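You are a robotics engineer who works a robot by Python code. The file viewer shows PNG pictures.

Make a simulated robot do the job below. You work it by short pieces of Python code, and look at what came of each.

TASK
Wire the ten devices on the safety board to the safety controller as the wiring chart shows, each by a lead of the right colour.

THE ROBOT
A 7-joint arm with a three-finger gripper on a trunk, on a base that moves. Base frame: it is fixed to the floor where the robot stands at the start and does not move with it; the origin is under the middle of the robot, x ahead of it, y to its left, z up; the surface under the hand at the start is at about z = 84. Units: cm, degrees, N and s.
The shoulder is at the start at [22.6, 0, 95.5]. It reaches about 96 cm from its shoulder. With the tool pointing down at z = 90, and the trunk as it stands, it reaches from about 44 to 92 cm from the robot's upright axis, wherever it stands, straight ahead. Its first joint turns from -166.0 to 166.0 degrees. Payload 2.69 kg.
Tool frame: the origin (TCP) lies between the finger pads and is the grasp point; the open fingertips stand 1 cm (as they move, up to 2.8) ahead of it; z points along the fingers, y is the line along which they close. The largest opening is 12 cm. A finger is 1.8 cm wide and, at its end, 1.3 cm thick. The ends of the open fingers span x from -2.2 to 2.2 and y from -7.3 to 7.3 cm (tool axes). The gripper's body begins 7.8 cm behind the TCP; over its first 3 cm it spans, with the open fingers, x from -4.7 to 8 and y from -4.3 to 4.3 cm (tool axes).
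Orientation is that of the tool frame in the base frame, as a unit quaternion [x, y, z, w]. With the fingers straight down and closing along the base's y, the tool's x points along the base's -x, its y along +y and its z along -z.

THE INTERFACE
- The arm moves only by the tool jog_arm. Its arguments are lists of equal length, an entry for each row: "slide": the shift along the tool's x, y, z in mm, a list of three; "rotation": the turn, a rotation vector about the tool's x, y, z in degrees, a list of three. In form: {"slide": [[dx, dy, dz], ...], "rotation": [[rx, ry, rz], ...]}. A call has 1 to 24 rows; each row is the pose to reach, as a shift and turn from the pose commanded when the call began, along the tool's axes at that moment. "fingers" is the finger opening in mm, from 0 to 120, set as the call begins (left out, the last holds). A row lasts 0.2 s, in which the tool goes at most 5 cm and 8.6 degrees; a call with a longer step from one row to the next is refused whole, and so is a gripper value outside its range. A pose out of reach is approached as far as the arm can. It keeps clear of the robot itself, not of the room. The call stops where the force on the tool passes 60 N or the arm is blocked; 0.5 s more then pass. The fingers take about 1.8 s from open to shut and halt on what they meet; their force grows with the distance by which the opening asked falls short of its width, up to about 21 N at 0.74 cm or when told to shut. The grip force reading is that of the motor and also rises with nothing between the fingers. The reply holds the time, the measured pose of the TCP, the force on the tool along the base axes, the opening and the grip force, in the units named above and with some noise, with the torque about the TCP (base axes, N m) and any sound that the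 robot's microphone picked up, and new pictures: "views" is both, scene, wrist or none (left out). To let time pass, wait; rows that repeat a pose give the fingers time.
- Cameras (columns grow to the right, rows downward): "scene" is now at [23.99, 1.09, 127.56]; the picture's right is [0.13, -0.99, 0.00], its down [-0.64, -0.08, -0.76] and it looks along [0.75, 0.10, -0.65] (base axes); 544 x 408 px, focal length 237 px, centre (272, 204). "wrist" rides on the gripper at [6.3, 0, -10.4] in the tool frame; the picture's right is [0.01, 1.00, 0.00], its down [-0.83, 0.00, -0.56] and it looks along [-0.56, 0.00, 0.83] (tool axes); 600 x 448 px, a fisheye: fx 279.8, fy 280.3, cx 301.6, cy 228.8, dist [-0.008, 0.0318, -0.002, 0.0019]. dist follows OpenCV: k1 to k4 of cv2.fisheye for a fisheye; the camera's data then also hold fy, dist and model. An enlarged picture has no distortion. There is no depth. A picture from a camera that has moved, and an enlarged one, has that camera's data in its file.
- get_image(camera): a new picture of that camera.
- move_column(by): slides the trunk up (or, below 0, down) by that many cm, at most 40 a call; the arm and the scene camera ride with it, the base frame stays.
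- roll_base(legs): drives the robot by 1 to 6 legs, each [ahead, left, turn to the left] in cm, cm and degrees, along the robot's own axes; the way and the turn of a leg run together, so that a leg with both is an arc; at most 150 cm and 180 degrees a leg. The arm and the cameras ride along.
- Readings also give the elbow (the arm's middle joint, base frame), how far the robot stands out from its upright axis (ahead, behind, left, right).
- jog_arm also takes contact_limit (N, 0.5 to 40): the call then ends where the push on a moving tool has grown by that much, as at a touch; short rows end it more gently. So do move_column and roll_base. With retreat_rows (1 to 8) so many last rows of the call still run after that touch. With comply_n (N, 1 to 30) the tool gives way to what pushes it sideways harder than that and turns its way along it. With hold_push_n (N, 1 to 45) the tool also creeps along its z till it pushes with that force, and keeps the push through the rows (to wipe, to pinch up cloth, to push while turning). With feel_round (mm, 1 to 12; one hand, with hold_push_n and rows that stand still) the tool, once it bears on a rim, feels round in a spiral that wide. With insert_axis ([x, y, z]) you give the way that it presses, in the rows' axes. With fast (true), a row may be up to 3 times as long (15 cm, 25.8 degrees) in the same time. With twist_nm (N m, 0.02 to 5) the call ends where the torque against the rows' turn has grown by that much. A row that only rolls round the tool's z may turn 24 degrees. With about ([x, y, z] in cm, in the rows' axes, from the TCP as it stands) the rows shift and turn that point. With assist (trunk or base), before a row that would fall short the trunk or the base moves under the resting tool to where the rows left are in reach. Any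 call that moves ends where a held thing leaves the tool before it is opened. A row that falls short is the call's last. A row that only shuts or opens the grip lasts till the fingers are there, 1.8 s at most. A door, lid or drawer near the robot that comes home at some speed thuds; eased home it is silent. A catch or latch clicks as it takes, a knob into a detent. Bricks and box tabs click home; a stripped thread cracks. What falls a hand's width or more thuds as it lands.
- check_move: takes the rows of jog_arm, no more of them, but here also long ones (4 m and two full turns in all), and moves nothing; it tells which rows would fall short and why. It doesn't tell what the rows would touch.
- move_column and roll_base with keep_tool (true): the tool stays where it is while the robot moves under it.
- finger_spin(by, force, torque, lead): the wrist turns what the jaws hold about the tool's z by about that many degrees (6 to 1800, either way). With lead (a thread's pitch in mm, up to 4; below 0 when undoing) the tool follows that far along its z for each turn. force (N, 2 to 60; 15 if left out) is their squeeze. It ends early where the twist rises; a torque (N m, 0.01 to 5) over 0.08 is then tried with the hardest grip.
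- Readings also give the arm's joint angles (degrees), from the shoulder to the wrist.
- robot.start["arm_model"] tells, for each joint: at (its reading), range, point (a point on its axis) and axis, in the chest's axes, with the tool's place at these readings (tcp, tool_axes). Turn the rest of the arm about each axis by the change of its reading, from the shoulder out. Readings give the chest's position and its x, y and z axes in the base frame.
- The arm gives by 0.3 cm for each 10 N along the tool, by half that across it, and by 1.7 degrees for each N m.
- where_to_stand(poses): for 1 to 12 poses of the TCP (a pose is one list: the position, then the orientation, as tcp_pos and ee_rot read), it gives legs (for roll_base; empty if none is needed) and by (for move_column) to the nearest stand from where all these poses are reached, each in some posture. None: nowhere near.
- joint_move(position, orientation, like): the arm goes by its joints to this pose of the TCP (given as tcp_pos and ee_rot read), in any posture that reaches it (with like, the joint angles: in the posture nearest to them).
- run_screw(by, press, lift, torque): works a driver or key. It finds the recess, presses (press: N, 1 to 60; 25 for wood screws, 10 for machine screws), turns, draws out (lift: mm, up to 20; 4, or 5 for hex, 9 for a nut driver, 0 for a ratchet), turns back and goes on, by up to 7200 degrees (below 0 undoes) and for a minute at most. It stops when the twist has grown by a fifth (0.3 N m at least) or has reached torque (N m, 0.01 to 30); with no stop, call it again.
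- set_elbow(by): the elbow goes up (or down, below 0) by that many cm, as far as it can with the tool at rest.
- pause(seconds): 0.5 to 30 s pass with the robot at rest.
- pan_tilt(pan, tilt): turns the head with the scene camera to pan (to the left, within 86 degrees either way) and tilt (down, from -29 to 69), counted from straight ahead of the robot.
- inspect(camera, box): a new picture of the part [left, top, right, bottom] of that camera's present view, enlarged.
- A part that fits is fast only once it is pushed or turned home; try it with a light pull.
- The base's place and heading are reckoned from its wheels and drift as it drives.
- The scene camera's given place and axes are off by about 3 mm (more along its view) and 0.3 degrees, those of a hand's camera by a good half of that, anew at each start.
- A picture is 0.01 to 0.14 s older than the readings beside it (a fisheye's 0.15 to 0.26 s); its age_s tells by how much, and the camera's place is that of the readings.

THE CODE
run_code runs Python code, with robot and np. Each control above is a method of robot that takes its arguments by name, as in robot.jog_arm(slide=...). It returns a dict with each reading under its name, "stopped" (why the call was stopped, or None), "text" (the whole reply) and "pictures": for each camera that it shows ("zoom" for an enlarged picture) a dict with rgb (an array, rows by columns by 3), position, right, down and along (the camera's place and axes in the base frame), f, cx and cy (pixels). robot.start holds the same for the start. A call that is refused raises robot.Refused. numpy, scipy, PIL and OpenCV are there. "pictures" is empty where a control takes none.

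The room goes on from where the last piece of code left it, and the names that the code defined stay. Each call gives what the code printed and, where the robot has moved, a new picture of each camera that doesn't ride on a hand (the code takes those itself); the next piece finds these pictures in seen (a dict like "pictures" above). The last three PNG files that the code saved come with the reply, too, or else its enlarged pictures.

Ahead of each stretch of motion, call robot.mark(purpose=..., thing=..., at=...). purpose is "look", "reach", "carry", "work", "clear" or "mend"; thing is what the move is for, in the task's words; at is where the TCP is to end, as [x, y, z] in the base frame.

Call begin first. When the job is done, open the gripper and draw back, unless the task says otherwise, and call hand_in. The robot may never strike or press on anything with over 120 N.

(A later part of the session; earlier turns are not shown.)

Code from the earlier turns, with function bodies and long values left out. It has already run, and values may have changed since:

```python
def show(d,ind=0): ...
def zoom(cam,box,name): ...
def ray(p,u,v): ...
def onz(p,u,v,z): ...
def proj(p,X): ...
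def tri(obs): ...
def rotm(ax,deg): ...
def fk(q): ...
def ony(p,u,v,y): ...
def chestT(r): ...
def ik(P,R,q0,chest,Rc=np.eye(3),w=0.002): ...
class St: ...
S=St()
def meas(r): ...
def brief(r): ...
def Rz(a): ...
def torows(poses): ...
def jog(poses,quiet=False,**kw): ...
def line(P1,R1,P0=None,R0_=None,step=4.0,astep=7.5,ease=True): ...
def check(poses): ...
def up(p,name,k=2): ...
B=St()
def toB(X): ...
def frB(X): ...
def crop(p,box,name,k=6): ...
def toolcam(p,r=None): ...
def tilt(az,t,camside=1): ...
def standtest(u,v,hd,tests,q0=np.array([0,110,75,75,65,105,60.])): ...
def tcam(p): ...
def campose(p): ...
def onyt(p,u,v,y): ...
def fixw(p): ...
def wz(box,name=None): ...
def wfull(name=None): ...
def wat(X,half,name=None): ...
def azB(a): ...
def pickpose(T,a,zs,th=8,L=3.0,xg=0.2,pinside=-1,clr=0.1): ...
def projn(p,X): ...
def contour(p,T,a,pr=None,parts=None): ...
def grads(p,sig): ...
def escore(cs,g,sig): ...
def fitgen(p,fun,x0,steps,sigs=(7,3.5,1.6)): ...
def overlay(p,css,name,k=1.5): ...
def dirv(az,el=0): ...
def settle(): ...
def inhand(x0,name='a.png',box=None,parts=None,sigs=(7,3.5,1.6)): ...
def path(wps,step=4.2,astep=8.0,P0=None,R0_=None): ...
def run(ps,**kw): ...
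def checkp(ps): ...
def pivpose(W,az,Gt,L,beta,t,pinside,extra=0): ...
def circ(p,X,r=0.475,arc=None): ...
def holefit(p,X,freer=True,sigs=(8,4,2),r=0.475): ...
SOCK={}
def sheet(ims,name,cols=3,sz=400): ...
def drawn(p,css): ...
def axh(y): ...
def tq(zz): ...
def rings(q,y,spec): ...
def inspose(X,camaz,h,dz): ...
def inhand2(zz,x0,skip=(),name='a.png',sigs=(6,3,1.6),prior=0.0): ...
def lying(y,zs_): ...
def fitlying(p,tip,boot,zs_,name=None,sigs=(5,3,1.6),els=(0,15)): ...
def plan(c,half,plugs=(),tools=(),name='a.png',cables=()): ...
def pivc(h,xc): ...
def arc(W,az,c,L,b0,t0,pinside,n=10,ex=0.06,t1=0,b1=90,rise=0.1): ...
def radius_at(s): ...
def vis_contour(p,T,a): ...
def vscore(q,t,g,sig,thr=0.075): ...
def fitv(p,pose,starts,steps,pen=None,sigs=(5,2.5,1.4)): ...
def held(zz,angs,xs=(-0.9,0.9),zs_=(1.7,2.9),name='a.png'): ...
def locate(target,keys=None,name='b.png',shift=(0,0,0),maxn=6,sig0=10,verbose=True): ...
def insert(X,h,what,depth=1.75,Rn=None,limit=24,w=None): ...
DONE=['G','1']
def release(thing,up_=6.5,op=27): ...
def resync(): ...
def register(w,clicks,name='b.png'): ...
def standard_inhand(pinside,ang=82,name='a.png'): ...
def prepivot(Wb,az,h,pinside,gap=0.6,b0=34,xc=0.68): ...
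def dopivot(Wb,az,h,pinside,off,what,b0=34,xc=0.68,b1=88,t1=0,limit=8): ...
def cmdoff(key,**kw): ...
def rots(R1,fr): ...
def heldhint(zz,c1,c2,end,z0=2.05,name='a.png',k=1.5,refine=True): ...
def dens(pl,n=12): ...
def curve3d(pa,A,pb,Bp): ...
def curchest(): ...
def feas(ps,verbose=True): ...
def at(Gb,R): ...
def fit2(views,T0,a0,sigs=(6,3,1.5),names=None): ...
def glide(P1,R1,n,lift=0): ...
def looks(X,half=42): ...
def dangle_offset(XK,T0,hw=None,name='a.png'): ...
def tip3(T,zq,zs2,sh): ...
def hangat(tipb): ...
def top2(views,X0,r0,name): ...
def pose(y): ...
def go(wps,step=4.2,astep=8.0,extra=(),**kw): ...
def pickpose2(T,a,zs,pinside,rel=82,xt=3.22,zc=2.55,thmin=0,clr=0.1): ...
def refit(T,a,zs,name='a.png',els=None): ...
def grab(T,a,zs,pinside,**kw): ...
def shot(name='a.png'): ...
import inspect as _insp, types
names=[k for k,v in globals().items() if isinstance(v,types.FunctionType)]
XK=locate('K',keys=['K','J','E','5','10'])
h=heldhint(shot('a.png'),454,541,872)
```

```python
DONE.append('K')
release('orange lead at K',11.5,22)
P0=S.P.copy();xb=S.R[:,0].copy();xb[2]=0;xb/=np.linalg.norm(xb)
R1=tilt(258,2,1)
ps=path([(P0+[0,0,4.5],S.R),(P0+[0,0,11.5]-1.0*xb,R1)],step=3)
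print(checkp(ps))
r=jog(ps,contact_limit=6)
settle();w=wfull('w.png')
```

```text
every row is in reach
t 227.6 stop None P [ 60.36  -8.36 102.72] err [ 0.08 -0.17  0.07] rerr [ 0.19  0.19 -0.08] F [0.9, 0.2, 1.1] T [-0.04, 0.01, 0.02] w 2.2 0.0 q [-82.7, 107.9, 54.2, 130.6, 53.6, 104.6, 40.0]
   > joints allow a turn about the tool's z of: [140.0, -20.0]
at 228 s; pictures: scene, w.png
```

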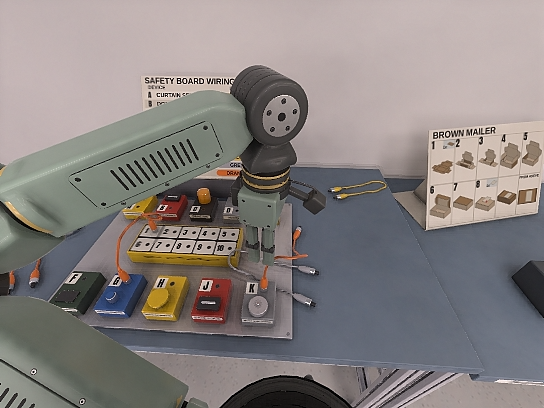

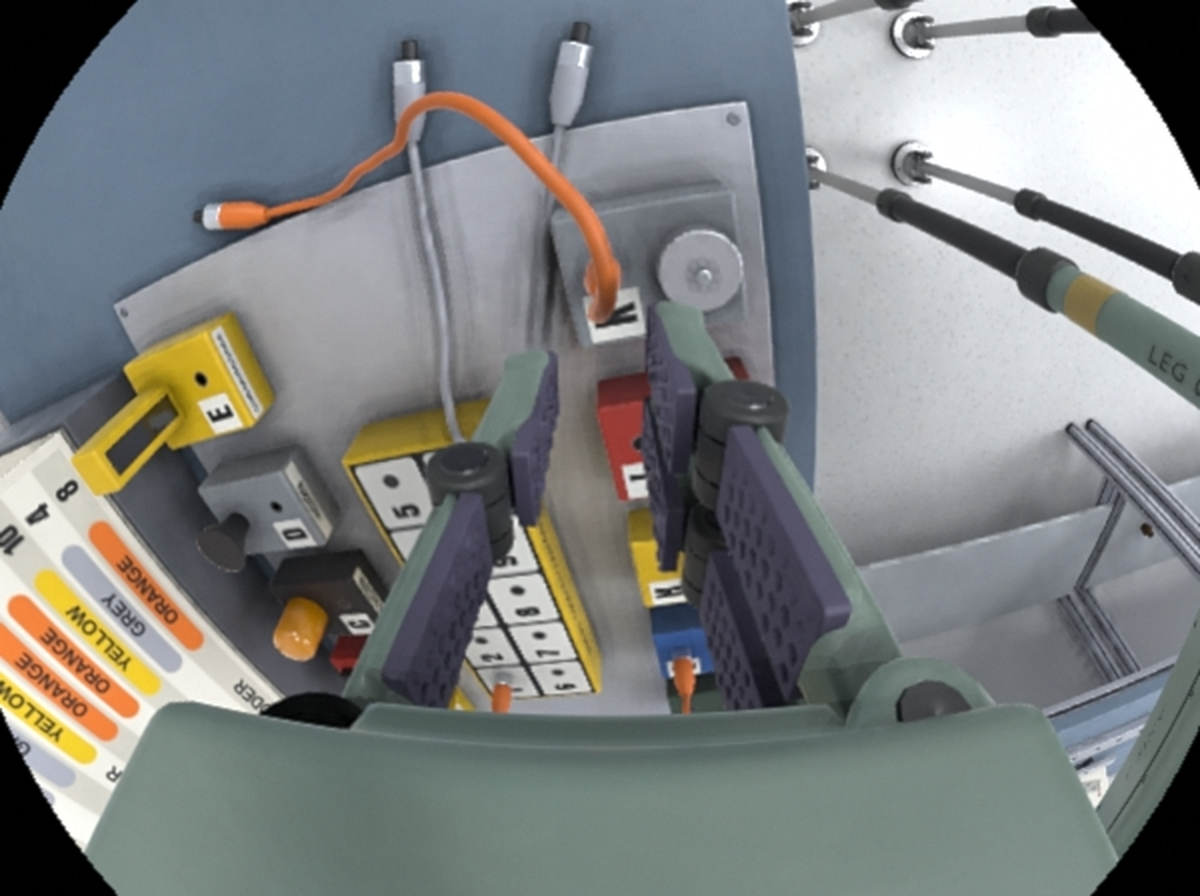

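```python
z=wz([80,70,160,150],'z.png')
print(z['rgb'].shape)
Xa=onz(w,195/2,215/2,84.75);Xb=onz(w,268/2,213/2,84.9);print(toB(Xa),toB(Xb))
t_=projn(z,np.array([Xa,Xb]))
T,a=fitlying(z,t_[0],t_[1],84.0,'a.png',sigs=(10,5,2.5,1.6))
zoom('scene',[250,205,340,295],'s.png')
```

```text
(600, 600, 3)
[ 10.2  -28.12  84.75] [  5.19 -26.34  84.9 ]
tip [ 10.21 -28.01  84.74] boot [  5.4  -26.29  84.77] az -19.7 el 0.3 score 0.384
at 228 s; pictures: z.png, a.png, s.png
```

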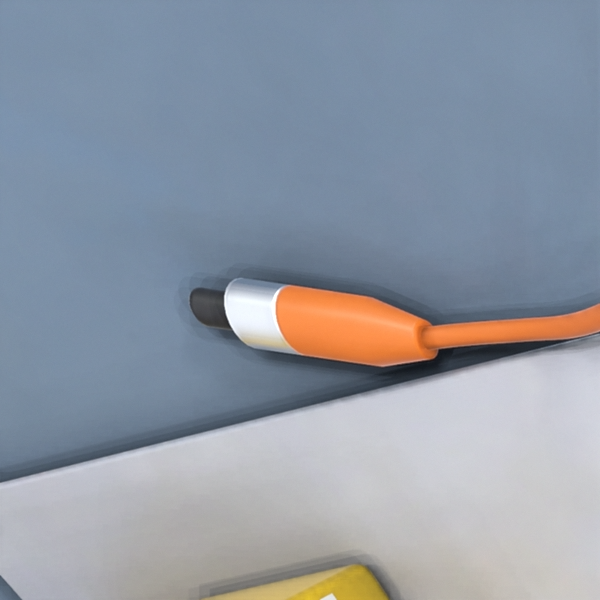

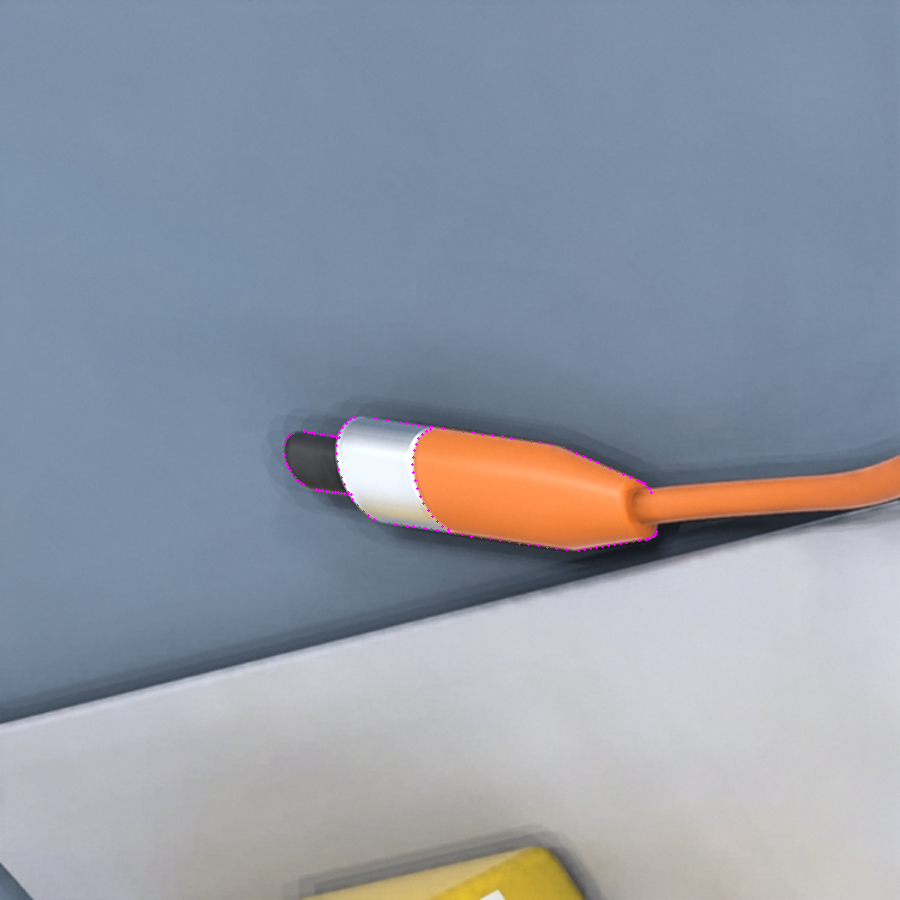

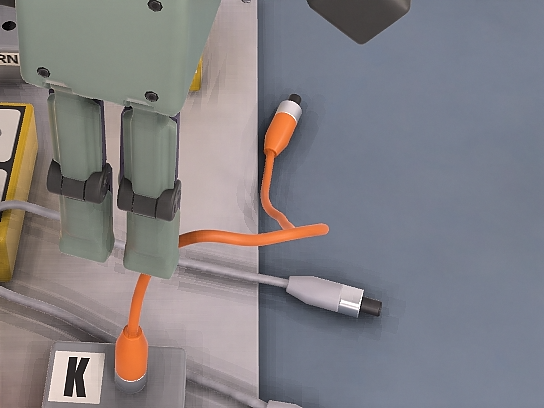

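```python
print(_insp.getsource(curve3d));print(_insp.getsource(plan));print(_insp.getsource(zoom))
sz=zoom('scene',[250,205,340,295],'s.png')
A=np.array([(598,320),(610,270),(560,190),(490,120),(440,100),(405,120),(400,145),(360,170),(335,195),(270,212)])/2
Bp=np.array([(135,330),(140,295),(150,272),(180,240),(215,236),(250,240),(325,229),(290,228),(268,208),(266,180),(270,150)])
try:
    C=curve3d(w,A,sz,Bp);print(C)
except Exception as e: print(e)
P,R=pickpose2(T,a,84.5,-1,rel=90,zc=2.6,clr=0.05)
print(toB(P),toB(S.P))
ps=path([(S.P+B.R@[9,-4,0.5],rots(R,0.5)),(P+[0,0,5],R),(P,R)])
print(checkp(ps));feas(ps[::2])
```

```text
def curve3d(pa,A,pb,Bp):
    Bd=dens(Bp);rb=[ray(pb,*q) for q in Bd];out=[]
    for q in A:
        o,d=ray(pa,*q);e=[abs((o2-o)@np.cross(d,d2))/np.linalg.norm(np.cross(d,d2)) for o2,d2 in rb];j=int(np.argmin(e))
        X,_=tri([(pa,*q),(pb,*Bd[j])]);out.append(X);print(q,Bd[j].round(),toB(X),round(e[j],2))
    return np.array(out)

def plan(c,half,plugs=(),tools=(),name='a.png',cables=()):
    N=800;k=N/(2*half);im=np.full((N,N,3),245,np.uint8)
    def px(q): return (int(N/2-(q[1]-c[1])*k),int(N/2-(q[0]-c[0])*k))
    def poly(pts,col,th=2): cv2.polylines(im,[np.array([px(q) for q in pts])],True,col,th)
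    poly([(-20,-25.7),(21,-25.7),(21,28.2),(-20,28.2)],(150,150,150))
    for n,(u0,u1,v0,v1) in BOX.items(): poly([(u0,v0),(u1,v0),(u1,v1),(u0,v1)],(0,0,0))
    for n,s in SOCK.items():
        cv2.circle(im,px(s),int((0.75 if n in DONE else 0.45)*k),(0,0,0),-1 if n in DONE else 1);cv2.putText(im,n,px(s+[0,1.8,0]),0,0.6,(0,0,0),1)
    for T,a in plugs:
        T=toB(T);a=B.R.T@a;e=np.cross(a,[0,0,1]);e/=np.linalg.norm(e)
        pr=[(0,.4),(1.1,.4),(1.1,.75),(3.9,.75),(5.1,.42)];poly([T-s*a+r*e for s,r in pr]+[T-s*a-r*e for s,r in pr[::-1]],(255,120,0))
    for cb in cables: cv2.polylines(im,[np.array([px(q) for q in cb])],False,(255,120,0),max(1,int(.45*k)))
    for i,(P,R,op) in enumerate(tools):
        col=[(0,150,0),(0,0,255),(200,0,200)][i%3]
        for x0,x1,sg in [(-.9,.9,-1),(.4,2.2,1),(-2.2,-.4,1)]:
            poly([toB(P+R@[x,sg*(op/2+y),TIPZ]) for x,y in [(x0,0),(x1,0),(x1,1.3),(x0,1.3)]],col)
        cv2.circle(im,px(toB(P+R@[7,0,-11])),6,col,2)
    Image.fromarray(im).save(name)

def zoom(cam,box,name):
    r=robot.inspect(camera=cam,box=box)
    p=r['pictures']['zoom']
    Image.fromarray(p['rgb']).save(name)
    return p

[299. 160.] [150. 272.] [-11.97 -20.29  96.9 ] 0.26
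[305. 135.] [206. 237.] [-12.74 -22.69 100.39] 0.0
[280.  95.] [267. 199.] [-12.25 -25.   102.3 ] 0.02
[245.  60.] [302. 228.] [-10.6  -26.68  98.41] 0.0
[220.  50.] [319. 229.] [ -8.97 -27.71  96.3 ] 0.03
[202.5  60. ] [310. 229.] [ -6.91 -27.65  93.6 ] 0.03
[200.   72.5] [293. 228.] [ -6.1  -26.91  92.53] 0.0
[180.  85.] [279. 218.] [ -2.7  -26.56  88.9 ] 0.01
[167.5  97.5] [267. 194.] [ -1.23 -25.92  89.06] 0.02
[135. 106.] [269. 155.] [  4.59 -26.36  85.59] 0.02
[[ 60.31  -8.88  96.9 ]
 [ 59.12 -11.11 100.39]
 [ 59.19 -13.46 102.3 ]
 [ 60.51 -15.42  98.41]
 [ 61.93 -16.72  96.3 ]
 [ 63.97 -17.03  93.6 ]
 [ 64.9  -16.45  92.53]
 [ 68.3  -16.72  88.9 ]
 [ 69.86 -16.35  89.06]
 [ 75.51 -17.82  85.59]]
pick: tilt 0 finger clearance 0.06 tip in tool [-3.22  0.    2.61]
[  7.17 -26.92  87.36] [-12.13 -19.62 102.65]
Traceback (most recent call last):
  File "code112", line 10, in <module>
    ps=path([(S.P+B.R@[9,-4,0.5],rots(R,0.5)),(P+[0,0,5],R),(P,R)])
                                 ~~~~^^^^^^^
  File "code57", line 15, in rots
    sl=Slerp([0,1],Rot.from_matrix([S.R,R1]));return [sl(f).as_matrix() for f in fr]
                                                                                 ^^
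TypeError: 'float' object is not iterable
at 228 s; pictures: s.png
```

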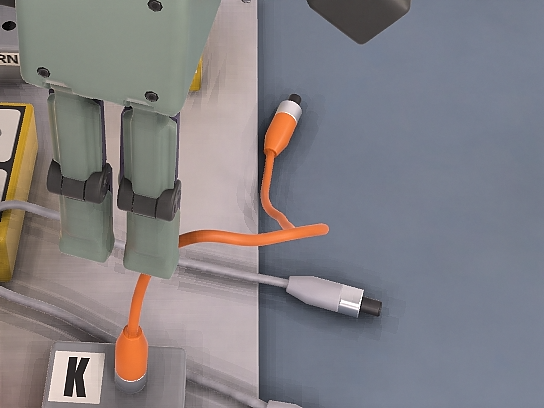

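```python
Ra,Rb=rots(R,[0.35,0.85])
wps=[(frB([-3,-20.5,102.0]),Ra),(frB([5.8,-25.5,96]),Rb),(P+[0,0,3.2],R)]
ps=path(wps);print(checkp(ps+[(P,R)]));print(feas(ps[::2]+[(P,R)]))
robot.mark(purpose='reach',thing='orange lead from K, loose plug',at=P.tolist())
r=go(wps,extra=[(P,R)],fingers=27)
settle();T,a=refit(T,a,84.0);w=wfull('w.png')
```

```text
every row is in reach
[-11.   -19.61 102.64] [-81. 107.  55. 129.  55. 105.  44.] 0.0
[ -6.72 -19.84 102.43] [-75. 105.  58. 123.  61. 108.  60.] 0.0
[ -3.08 -20.48 102.01] [-69. 103.  61. 118.  65. 109.  76.] 0.0
[  0.07 -21.67 101.1 ] [-64. 101.  63. 113.  69. 110.  91.] 0.0
[  2.95 -23.34  99.34] [-59.  99.  66. 110.  74. 110. 107.] 0.0
[  5.29 -25.07  96.81] [-55.  96.  68. 107.  78. 109. 122.] 0.0
[  6.88 -26.56  92.19] [-53.  92.  73. 106.  83. 106. 137.] 0.0
[  7.17 -26.92  87.36] [-53.  89.  77. 108.  87. 103. 141.] 0.0
0.00021529438362964987
t 231.4 stop None P [ 78.03 -18.84  90.44] err [ 0.08  0.   -0.12] rerr [ 0.05 -0.25  0.18] F [-0.4, 0.0, 0.3] T [-0.01, -0.03, 0.01] w 2.72 0.1 q [-53.9, 97.2, 79.3, 106.4, 80.1, 98.1, 141.6]
   > joints allow a turn about the tool's z of: [30.0, -320.0]
tip [ 10.15 -28.09  84.73] boot [  5.35 -26.37  84.81] az -19.7 el 0.9 score 0.375
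at 232 s; pictures: scene, a.png, w.png
```

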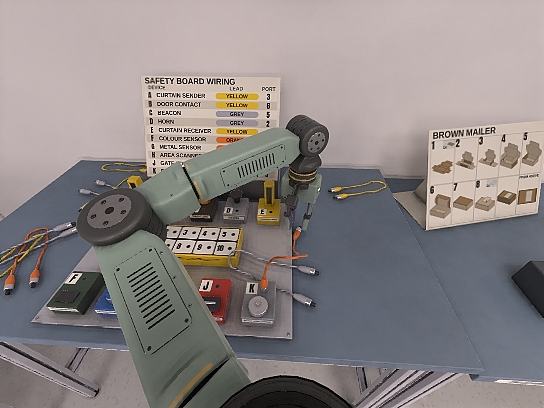

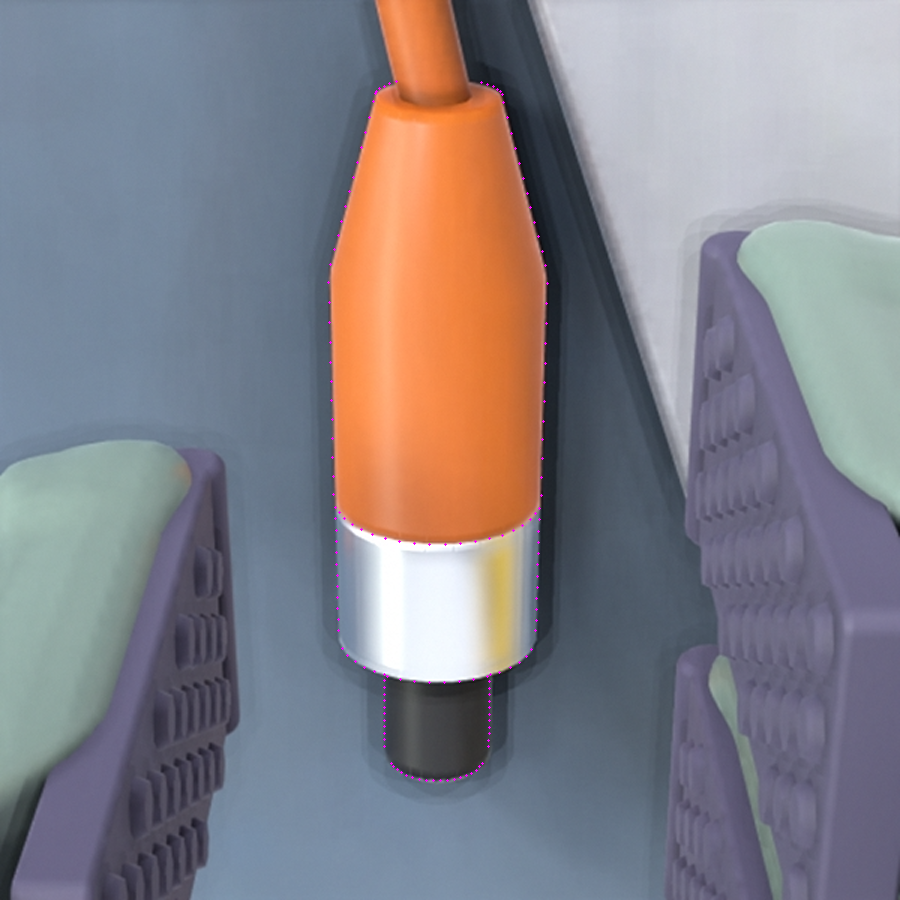

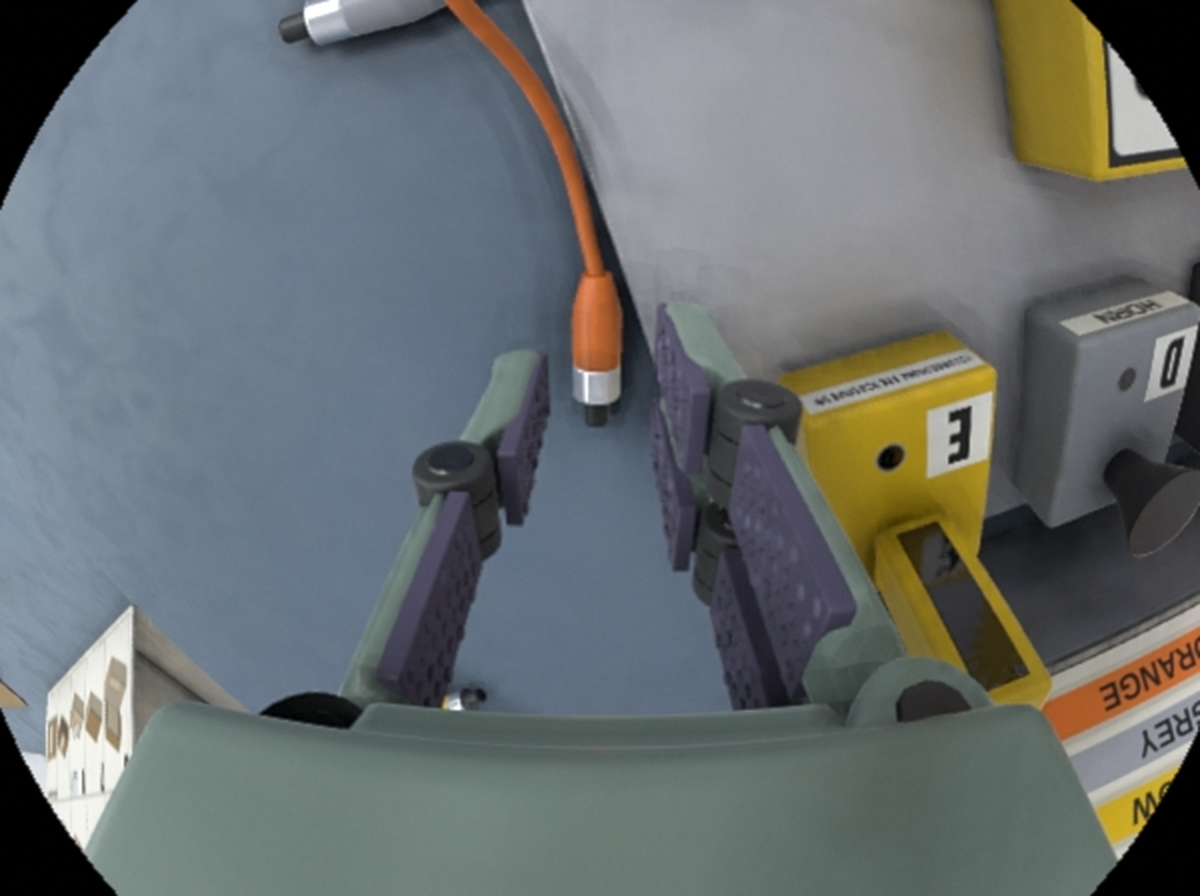

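```python
h0=grab(T,a,84.5,-1,rel=90,zc=2.55,clr=0.07);print(h0);brief(S.last)
settle();h,zz=standard_inhand(-1,ang=89,name='a.png')
```

```text
pick: tilt 0 finger clearance 0.07 tip in tool [-3.22 -0.    2.64]
t 233.7 stop stopped in row 2: the force on the tool changed by as much as was asked; the commanded pose now lies on the row's line, as far along as the tool got P [ 77.92 -18.93  87.4 ] err [0. 0. 0.] rerr [0. 0. 0.] F [-1.5, 0.3, 1.0] T [0.02, 0.04, 0.0] w 2.72 0.0 q [-54.2, 95.2, 82.1, 107.9, 82.8, 95.9, 140.9]
   > joints allow a turn about the tool's z of: [30.0, -320.0]
   > stopped in row 2: the force on the tool changed by as much as was asked; the commanded pose now lies on the row's line, as far along as the tool got
Traceback (most recent call last):
  File "code114", line 1, in <module>
    h0=grab(T,a,84.5,-1,rel=90,zc=2.55,clr=0.07);print(h0);brief(S.last)
  File "code99", line 6, in grab
    if r['stopped']: raise RuntimeError('touch')
                     ^^^^^^^^^^^^^^^^^^^^^^^^^^^
RuntimeError: touch
at 234 s; pictures: scene
```

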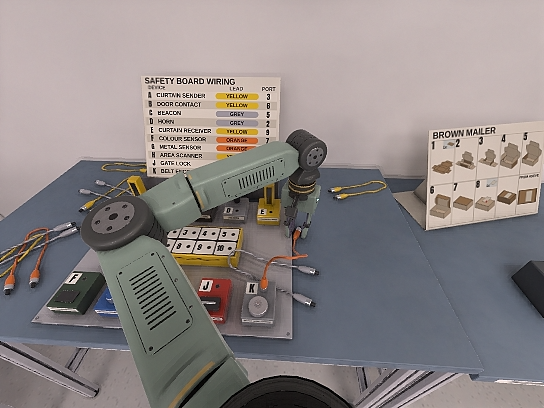

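```python
P,R=pickpose2(T,a,84.5,-1,rel=90,zc=2.55,clr=0.07)
print(P,S.P)
P[2]=max(P[2]+0.04,min(S.P[2]+0.03,P[2]+0.1))
r=jog([(P,R)],fingers=12)
settle();brief(S.last);h,zz=standard_inhand(-1,ang=89,name='a.png')
```

```text
pick: tilt 0 finger clearance 0.07 tip in tool [-3.22 -0.    2.64]
[ 77.88 -18.91  87.37] [ 77.92 -18.93  87.4 ]
t 234.5 stop None P [ 77.91 -18.92  87.39] err [ 0.03 -0.01 -0.04] rerr [ 0.03  0.11 -0.3 ] F [0.1, 0.3, 0.3] T [0.03, -0.01, -0.01] w 1.46 6.6 q [-54.1, 95.1, 82.1, 107.6, 82.6, 96.1, 141.5]
   > joints allow a turn about the tool's z of: [30.0, -320.0]
t 235.0 stop None P [ 77.91 -18.91  87.39] err [ 0.03  0.   -0.04] rerr [ 0.03  0.11 -0.3 ] F [-0.5, -0.1, -0.6] T [-0.04, 0.01, 0.01] w 1.46 5.8 q [-54.1, 95.1, 82.1, 107.6, 82.6, 96.1, 141.5]
   > mean force: [-0.03, 0.03, 0.02]
held: tip [-3.02 -0.02  2.72] angle [-89.92  -0.27] G3 [-0.02 -0.    2.71] score 0.882
at 235 s; pictures: scene, a.png
```

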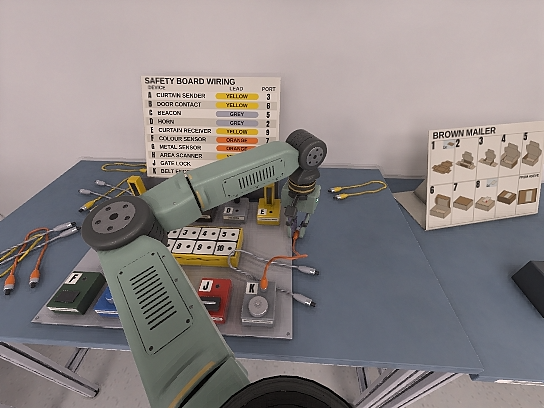

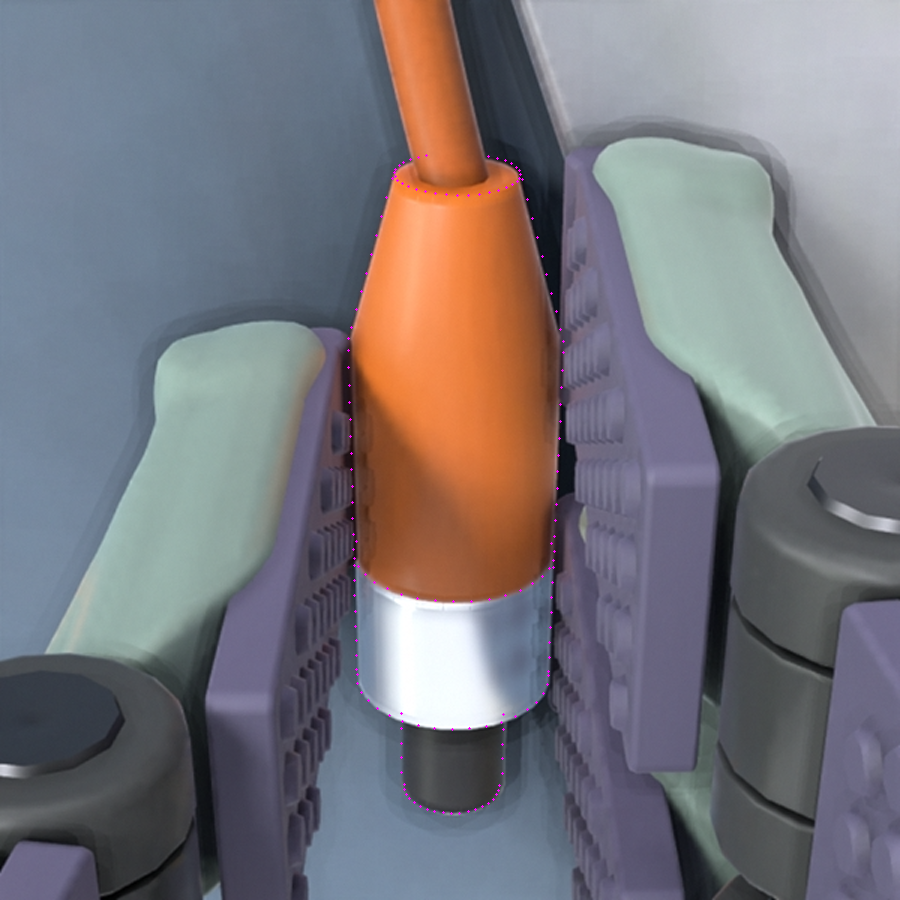

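```python
P=S.P.copy();R=S.R.copy();dv=B.R@[0,-1,0]
robot.mark(purpose='work',thing='orange lead from K: seat the loose plug deeper in the grip',at=(P+2.0*dv-[0,0,0.45]).tolist())
r=jog([(P+0.7*dv+[0,0,0.25],R),(P+2.0*dv+[0,0,0.15],R),(P+2.0*dv-[0,0,0.2],R),(P+2.0*dv-[0,0,0.45],R)])
settle();brief(S.last);h,zz=standard_inhand(-1,ang=89,name='a.png')
```

```text
t 236.0 stop None P [ 77.64 -20.97  87.4 ] err [ 0.12 -0.09  0.42] rerr [-0.03 -0.11 -0.19] F [2.3, -0.2, 9.4] T [-0.02, -0.1, 0.01] w 1.46 6.3 q [-51.5, 95.4, 82.5, 107.2, 82.7, 95.7, 139.2]
   > joints allow a turn about the tool's z of: [30.0, -320.0]
t 236.5 stop None P [ 77.63 -20.97  87.4 ] err [ 0.11 -0.09  0.42] rerr [-0.03 -0.11 -0.19] F [1.9, 1.3, 9.3] T [0.02, -0.1, 0.01] w 1.46 6.1 q [-51.5, 95.4, 82.4, 107.3, 82.7, 95.6, 139.2]
   > mean force: [2.17, 0.74, 9.07]
held: tip [-3.12 -0.01  2.82] angle [-91.32  -0.33] G3 [-0.12  0.01  2.89] score 0.908
at 237 s; pictures: scene, a.png
```

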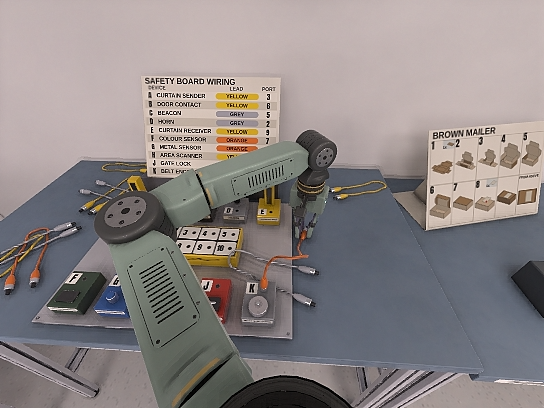

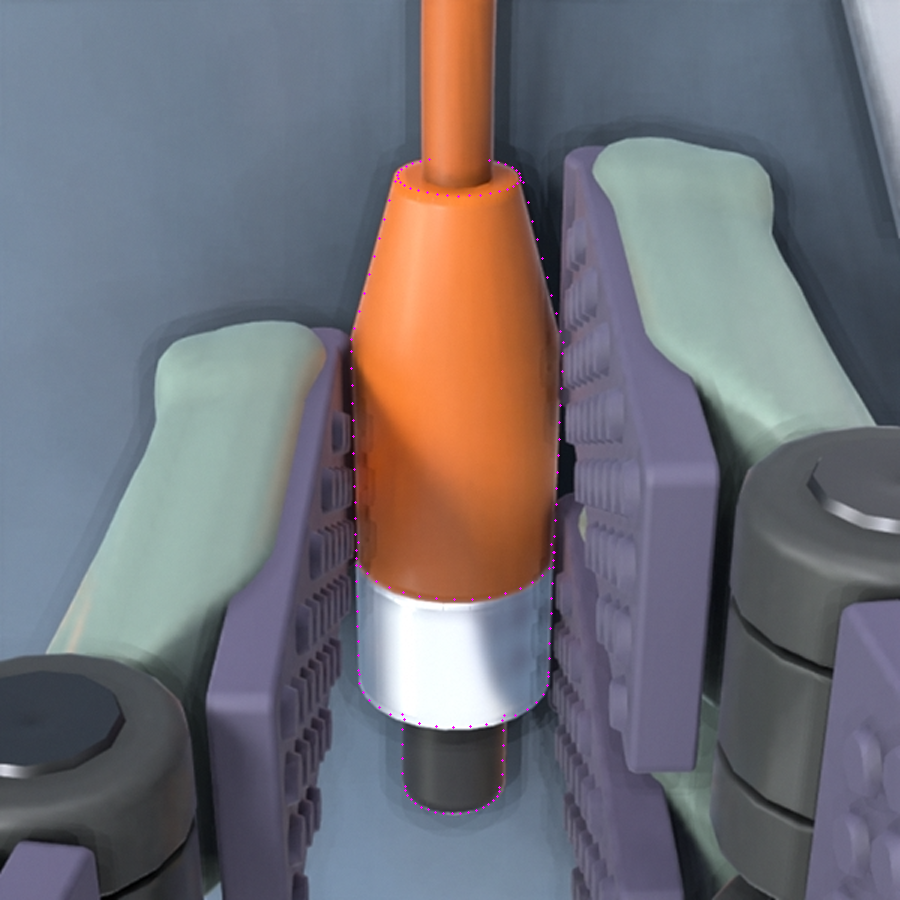

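```python
P=S.P.copy();P[2]=87.15
r=jog([(P,S.R),(P,S.R)],fingers=15.5)
r=jog([(P,S.R)],fingers=12)
settle();brief(S.last);h,zz=standard_inhand(-1,ang=89,name='a.png')
```

```text
t 237.5 stop None P [ 77.51 -20.94  87.03] err [-0.01 -0.06 -0.12] rerr [ 0.23  0.41 -0.19] F [0.4, 0.2, -0.2] T [0.0, -0.02, -0.02] w 1.57 0.0 q [-51.5, 95.2, 82.7, 107.2, 82.5, 95.7, 139.3]
   > joints allow a turn about the tool's z of: [30.0, -320.0]
t 238.1 stop None P [ 77.51 -20.93  87.03] err [-0.01 -0.05 -0.12] rerr [ 0.23  0.41 -0.19] F [0.2, 0.5, -0.3] T [-0.01, -0.04, 0.01] w 1.48 7.0 q [-51.5, 95.2, 82.7, 107.2, 82.5, 95.7, 139.3]
   > mean force: [-0.18, 0.04, 0.32]
   > joints allow a turn about the tool's z of: [30.0, -320.0]
t 238.6 stop None P [ 77.51 -20.93  87.03] err [-0.01 -0.05 -0.12] rerr [ 0.23  0.41 -0.19] F [0.0, 0.2, 0.2] T [-0.01, 0.02, -0.01] w 1.48 6.7 q [-51.5, 95.2, 82.7, 107.2, 82.5, 95.7, 139.3]
   > mean force: [0.24, -0.24, -0.25]
held: tip [-3.02  0.01  2.43] angle [-90.41   0.11] G3 [-0.02  0.    2.46] score 0.941
at 239 s; pictures: scene, a.png
```

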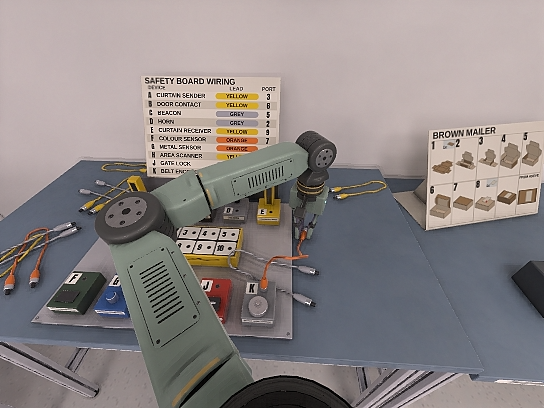

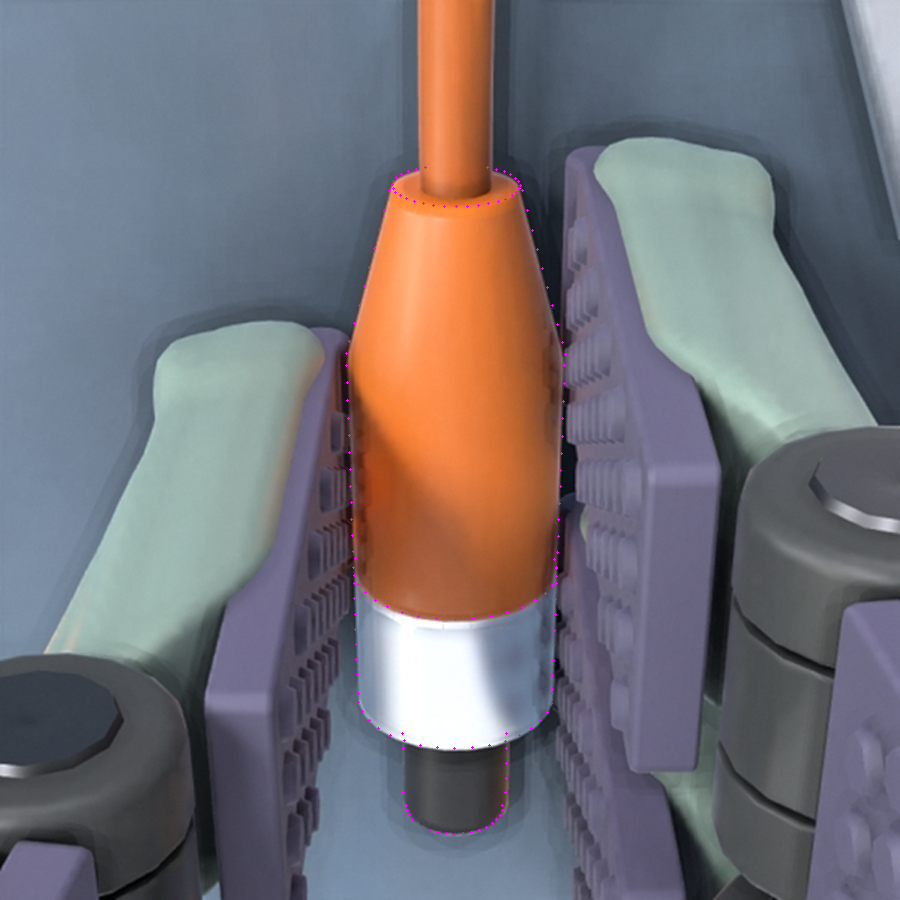

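```python
h[3]=-90;Wb=[1.8,-12.17,87.87]
Pp,Rp=prepivot(Wb,90,h,-1);print(toB(Pp))
Ra,Rb=rots(Rp,[0.15,0.7])
wps=[(S.P+[0,0,3]+B.R@[-0.7,1,0],Ra),(frB([3,-19.5,93.0]),Rb),(Pp,Rp)]
ps=path(wps);print(feas(ps[::2]))
robot.mark(purpose='carry',thing='orange lead from K, second plug',at=Pp.tolist())
r=go(wps)
settle();h,zz=standard_inhand(-1,ang=89,name='a.png');off=cmdoff('5',keys=['5','10','4','9','E','K']);w=wfull('w.png')
```

```text
[  1.8  -14.13  91.24]
[  6.97 -28.83  87.94] [-52.  96.  82. 107.  81.  96. 136.] 0.0
[  6.33 -27.85  90.3 ] [-54.  96.  79. 105.  74.  97. 125.] 0.0
[  5.52 -26.26  91.41] [-58.  96.  78. 104.  69.  97. 114.] 0.0
[  4.59 -24.17  92.26] [-62.  96.  77. 104.  65.  96. 104.] 0.0
[  3.7  -21.83  92.81] [-68.  95.  77. 104.  61.  94.  94.] 0.0
[  3.  -19.5  93. ] [-73.  95.  77. 105.  58.  92.  84.] 0.0
[  2.44 -17.18  92.59] [-79.  94.  78. 106.  56.  88.  75.] 0.0
[  1.92 -14.75  91.56] [-85.  93.  80. 107.  55.  84.  66.] 0.0
0.00013024612240587988
t 242.4 stop None P [75.03 -5.48 91.41] err [ 0.07 -0.18  0.17] rerr [0.01 0.28 0.17] F [-0.2, -0.5, 0.6] T [0.02, -0.03, 0.0] w 1.48 6.5 q [-85.7, 90.6, 79.5, 107.3, 55.8, 84.3, 62.4]
   > joints allow a turn about the tool's z of: [120.0, -110.0]
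held: tip [-3.05  0.01  2.45] angle [-91.     0.01] G3 [-0.05  0.01  2.5 ] score 0.893
   5 [-0.04  0.12  0.  ] 0.459 0.45 True
   10 [-0.13  0.46  0.  ] 0.44 0.13 False
   E [-0.06  0.17  0.  ] 0.461 0.43 True
   K [-0.67  0.46  0.  ] 0.27 0.24 False
offset of 5 [-0.04  0.13 -0.03] from ['5', 'E']
commanded offset [-0.17  0.19 -0.06]
at 243 s; pictures: scene, a.png, b.png, w.png
```

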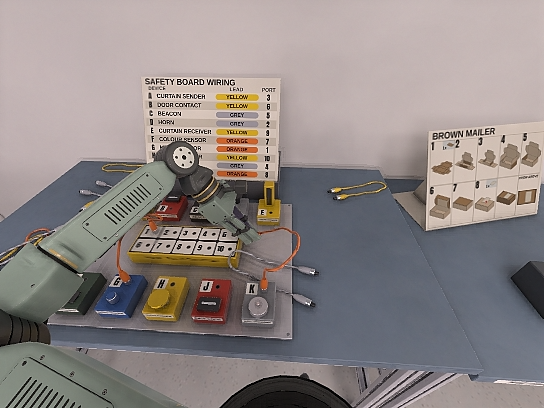

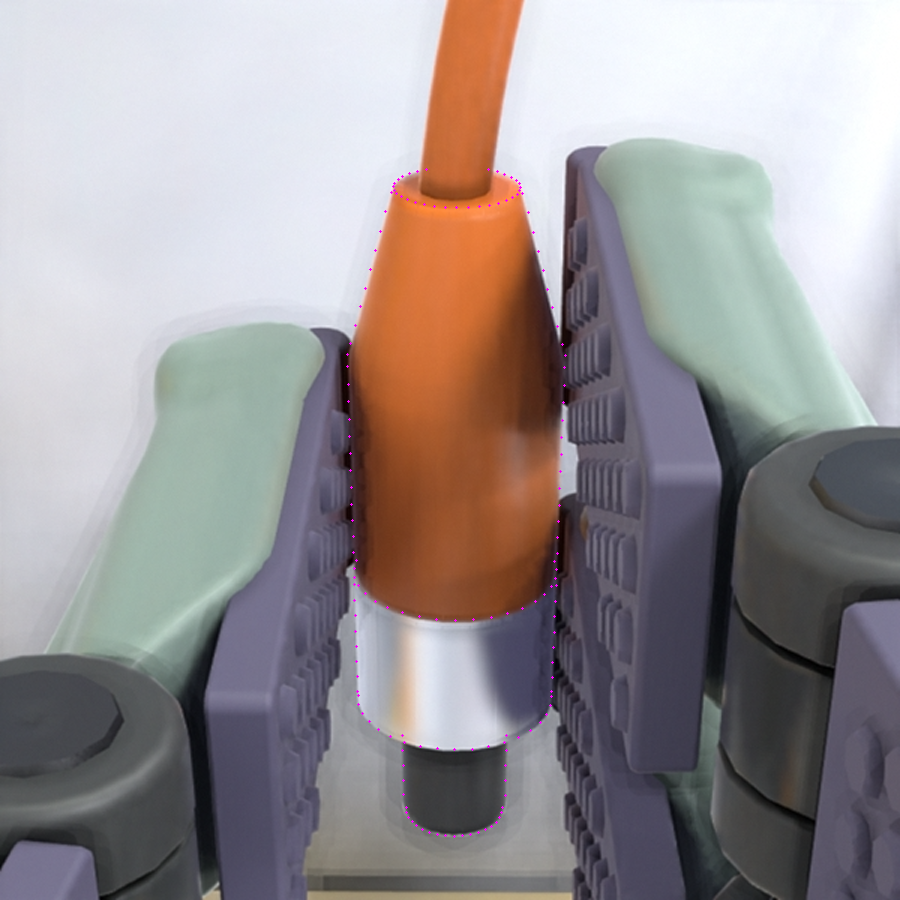

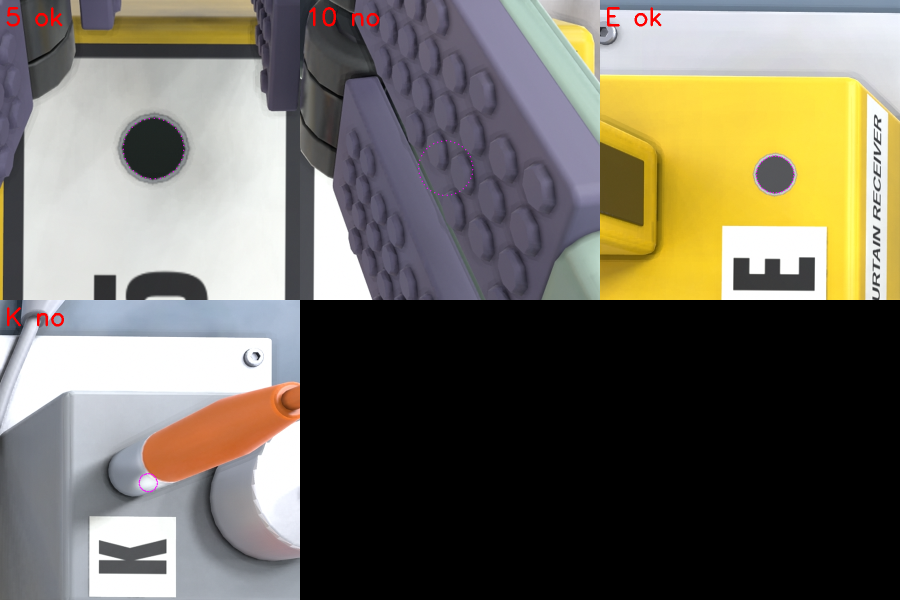

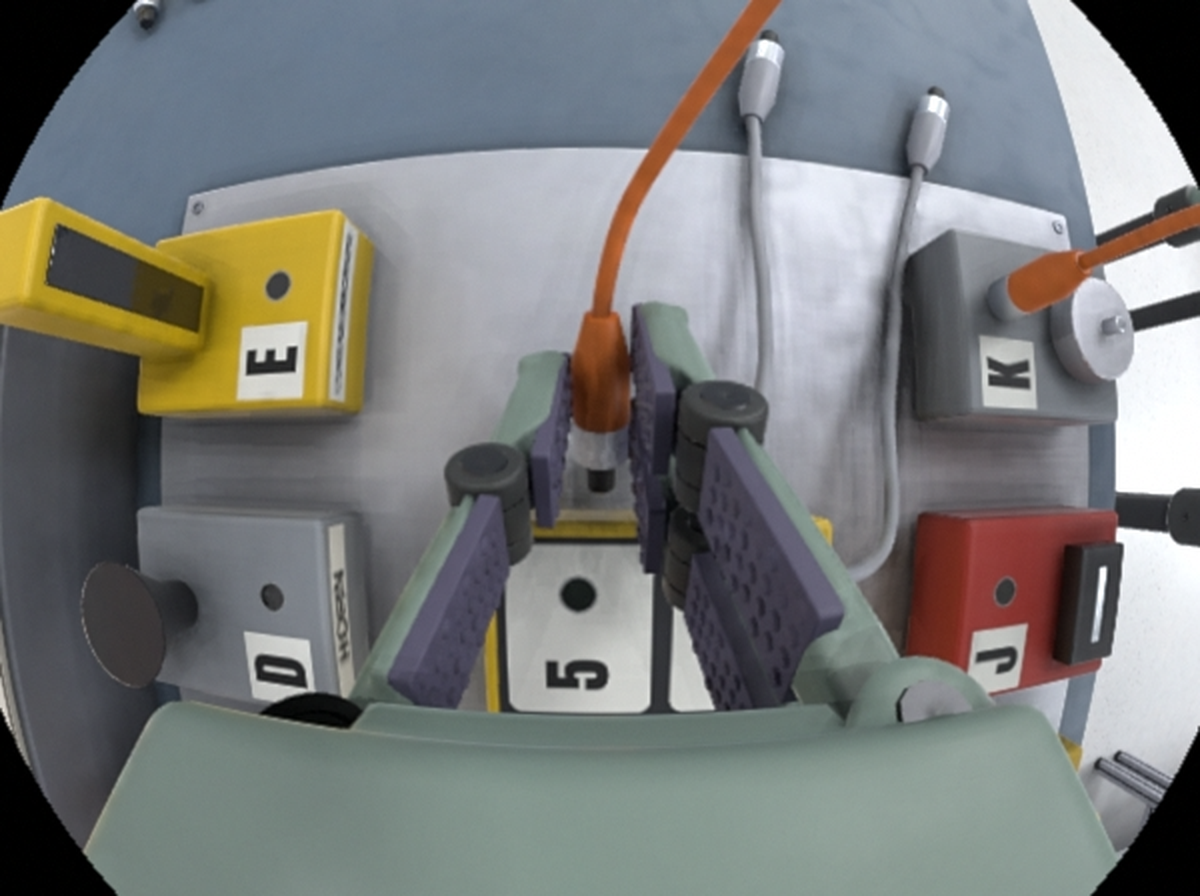

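```python
h[3]=-90
r=dopivot(Wb,90,h,-1,off,'orange lead from K, second plug',b1=84)
settle();zz=shot('a.png');w=wfull('w.png')
```

```text
t 245.6 stop None P [74.99 -4.39 92.67] err [ 0.04  0.01 -0.  ] rerr [ 0.18  0.15 -0.04] F [-0.3, -1.4, 0.0] T [-0.01, 0.01, -0.04] w 1.48 7.0 q [-78.2, 109.4, 82.3, 114.2, 69.3, 88.9, 48.8]
   > joints allow a turn about the tool's z of: [120.0, -30.0]
at 248 s; pictures: scene, a.png, w.png
```

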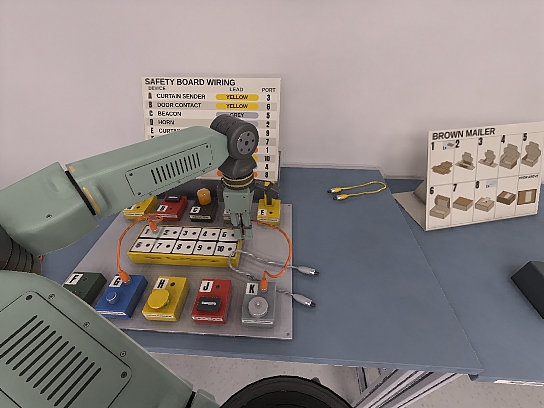

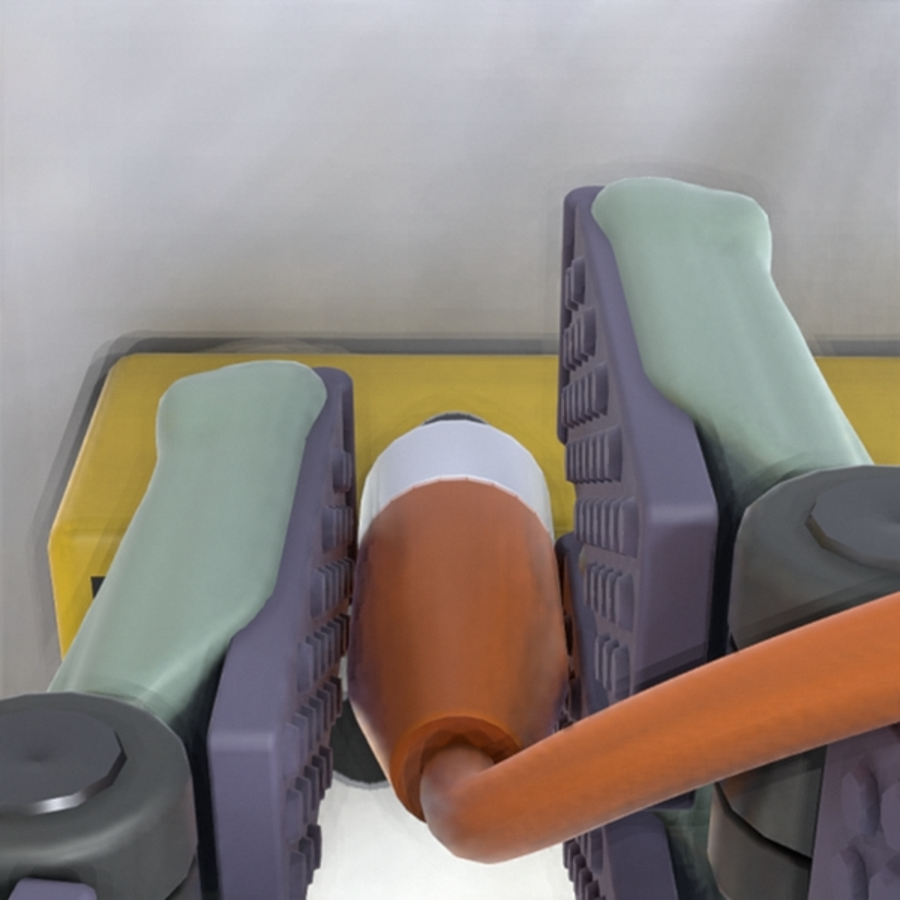

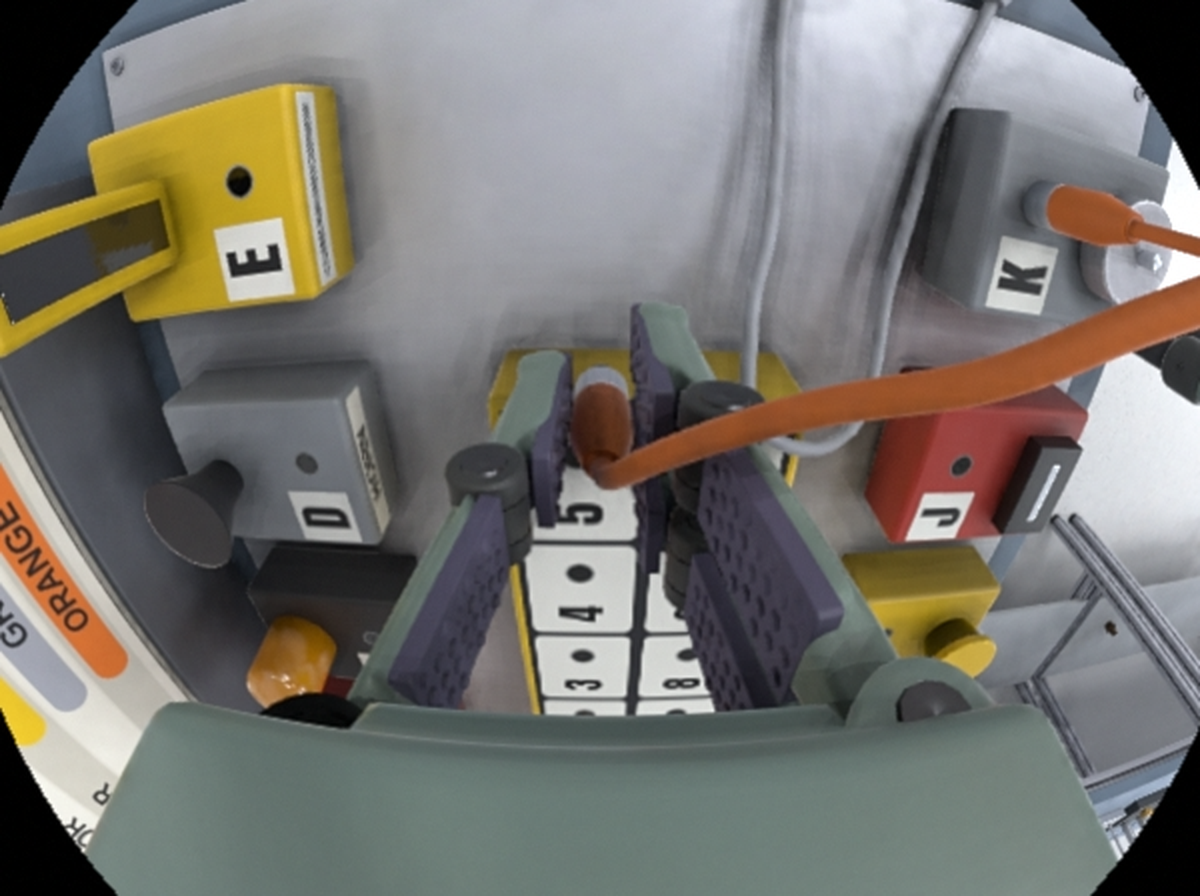

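```python
h=heldhint(zz,422,477,712,z0=1.85,name='c.png')
X8=frB(SOCK['8']);P8,R8=inspose(X8,255,h,2.3)
back=B.R@[0,-1,0]
r=jog([(S.P+0.15*back,S.R)],fingers=0,quiet=True)
Ra,=rots(R8,[0.3])
wps=[(S.P+0.3*back+[0,0,2.6],S.R),(0.6*S.P+0.4*P8+[0,0,2.5],Ra),(P8,R8)]
ps=path(wps);print([toB(p).round(1) for p,_ in ps])
robot.mark(purpose='carry',thing='orange lead from K, second plug to port 8',at=P8.tolist())
r=go(wps,extra=[inspose(X8,255,h,-2)])
settle();zz=shot('a.png');X8=locate('8',keys=['8','9','4','3','10','5','H','D']);w=wfull('w.png')
```

```text
hint fit [-0.57  0.02  1.85 -3.45  0.  ] [-0.05  0.06 -0.02 -0.01]
held: tip [-0.76 -0.01  4.92] angle [-2.58 -0.45] G3 [-0.62  0.02  1.93]
[array([  1.7, -13.7,  94.7]), array([  0.7, -10.5,  96.3]), array([-0.4, -6.4, 96.5]), array([-1.6, -2.4, 96.3]), array([-2.2, -0.4, 96. ])]
t 254.1 stop None P [73.67  8.68 95.93] err [ 0.14 -0.22 -0.04] rerr [0.28 0.56 0.01] F [0.4, -0.4, -0.8] T [0.02, 0.01, 0.01] w 1.48 21.0 q [-91.8, 103.8, 75.6, 107.0, 69.6, 99.9, 81.9]
   > joints allow a turn about the tool's z of: [90.0, -60.0]
   8 [0.03 0.11 0.  ] 0.459 0.46 True
   9 [0.03 0.16 0.  ] 0.459 0.5 True
   4 [-0.01  0.15  0.  ] 0.461 0.44 True
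   3 [-0.    0.11  0.  ] 0.461 0.43 True
   10 [0.02 0.2  0.  ] 0.461 0.46 True
   5 [-0.01  0.19  0.  ] 0.461 0.43 True
offset of 8 [ 0.04  0.15 -0.1 ] from ['8', '9', '4', '3', '10', '5']
at 255 s; pictures: scene, a.png, b.png, w.png
```

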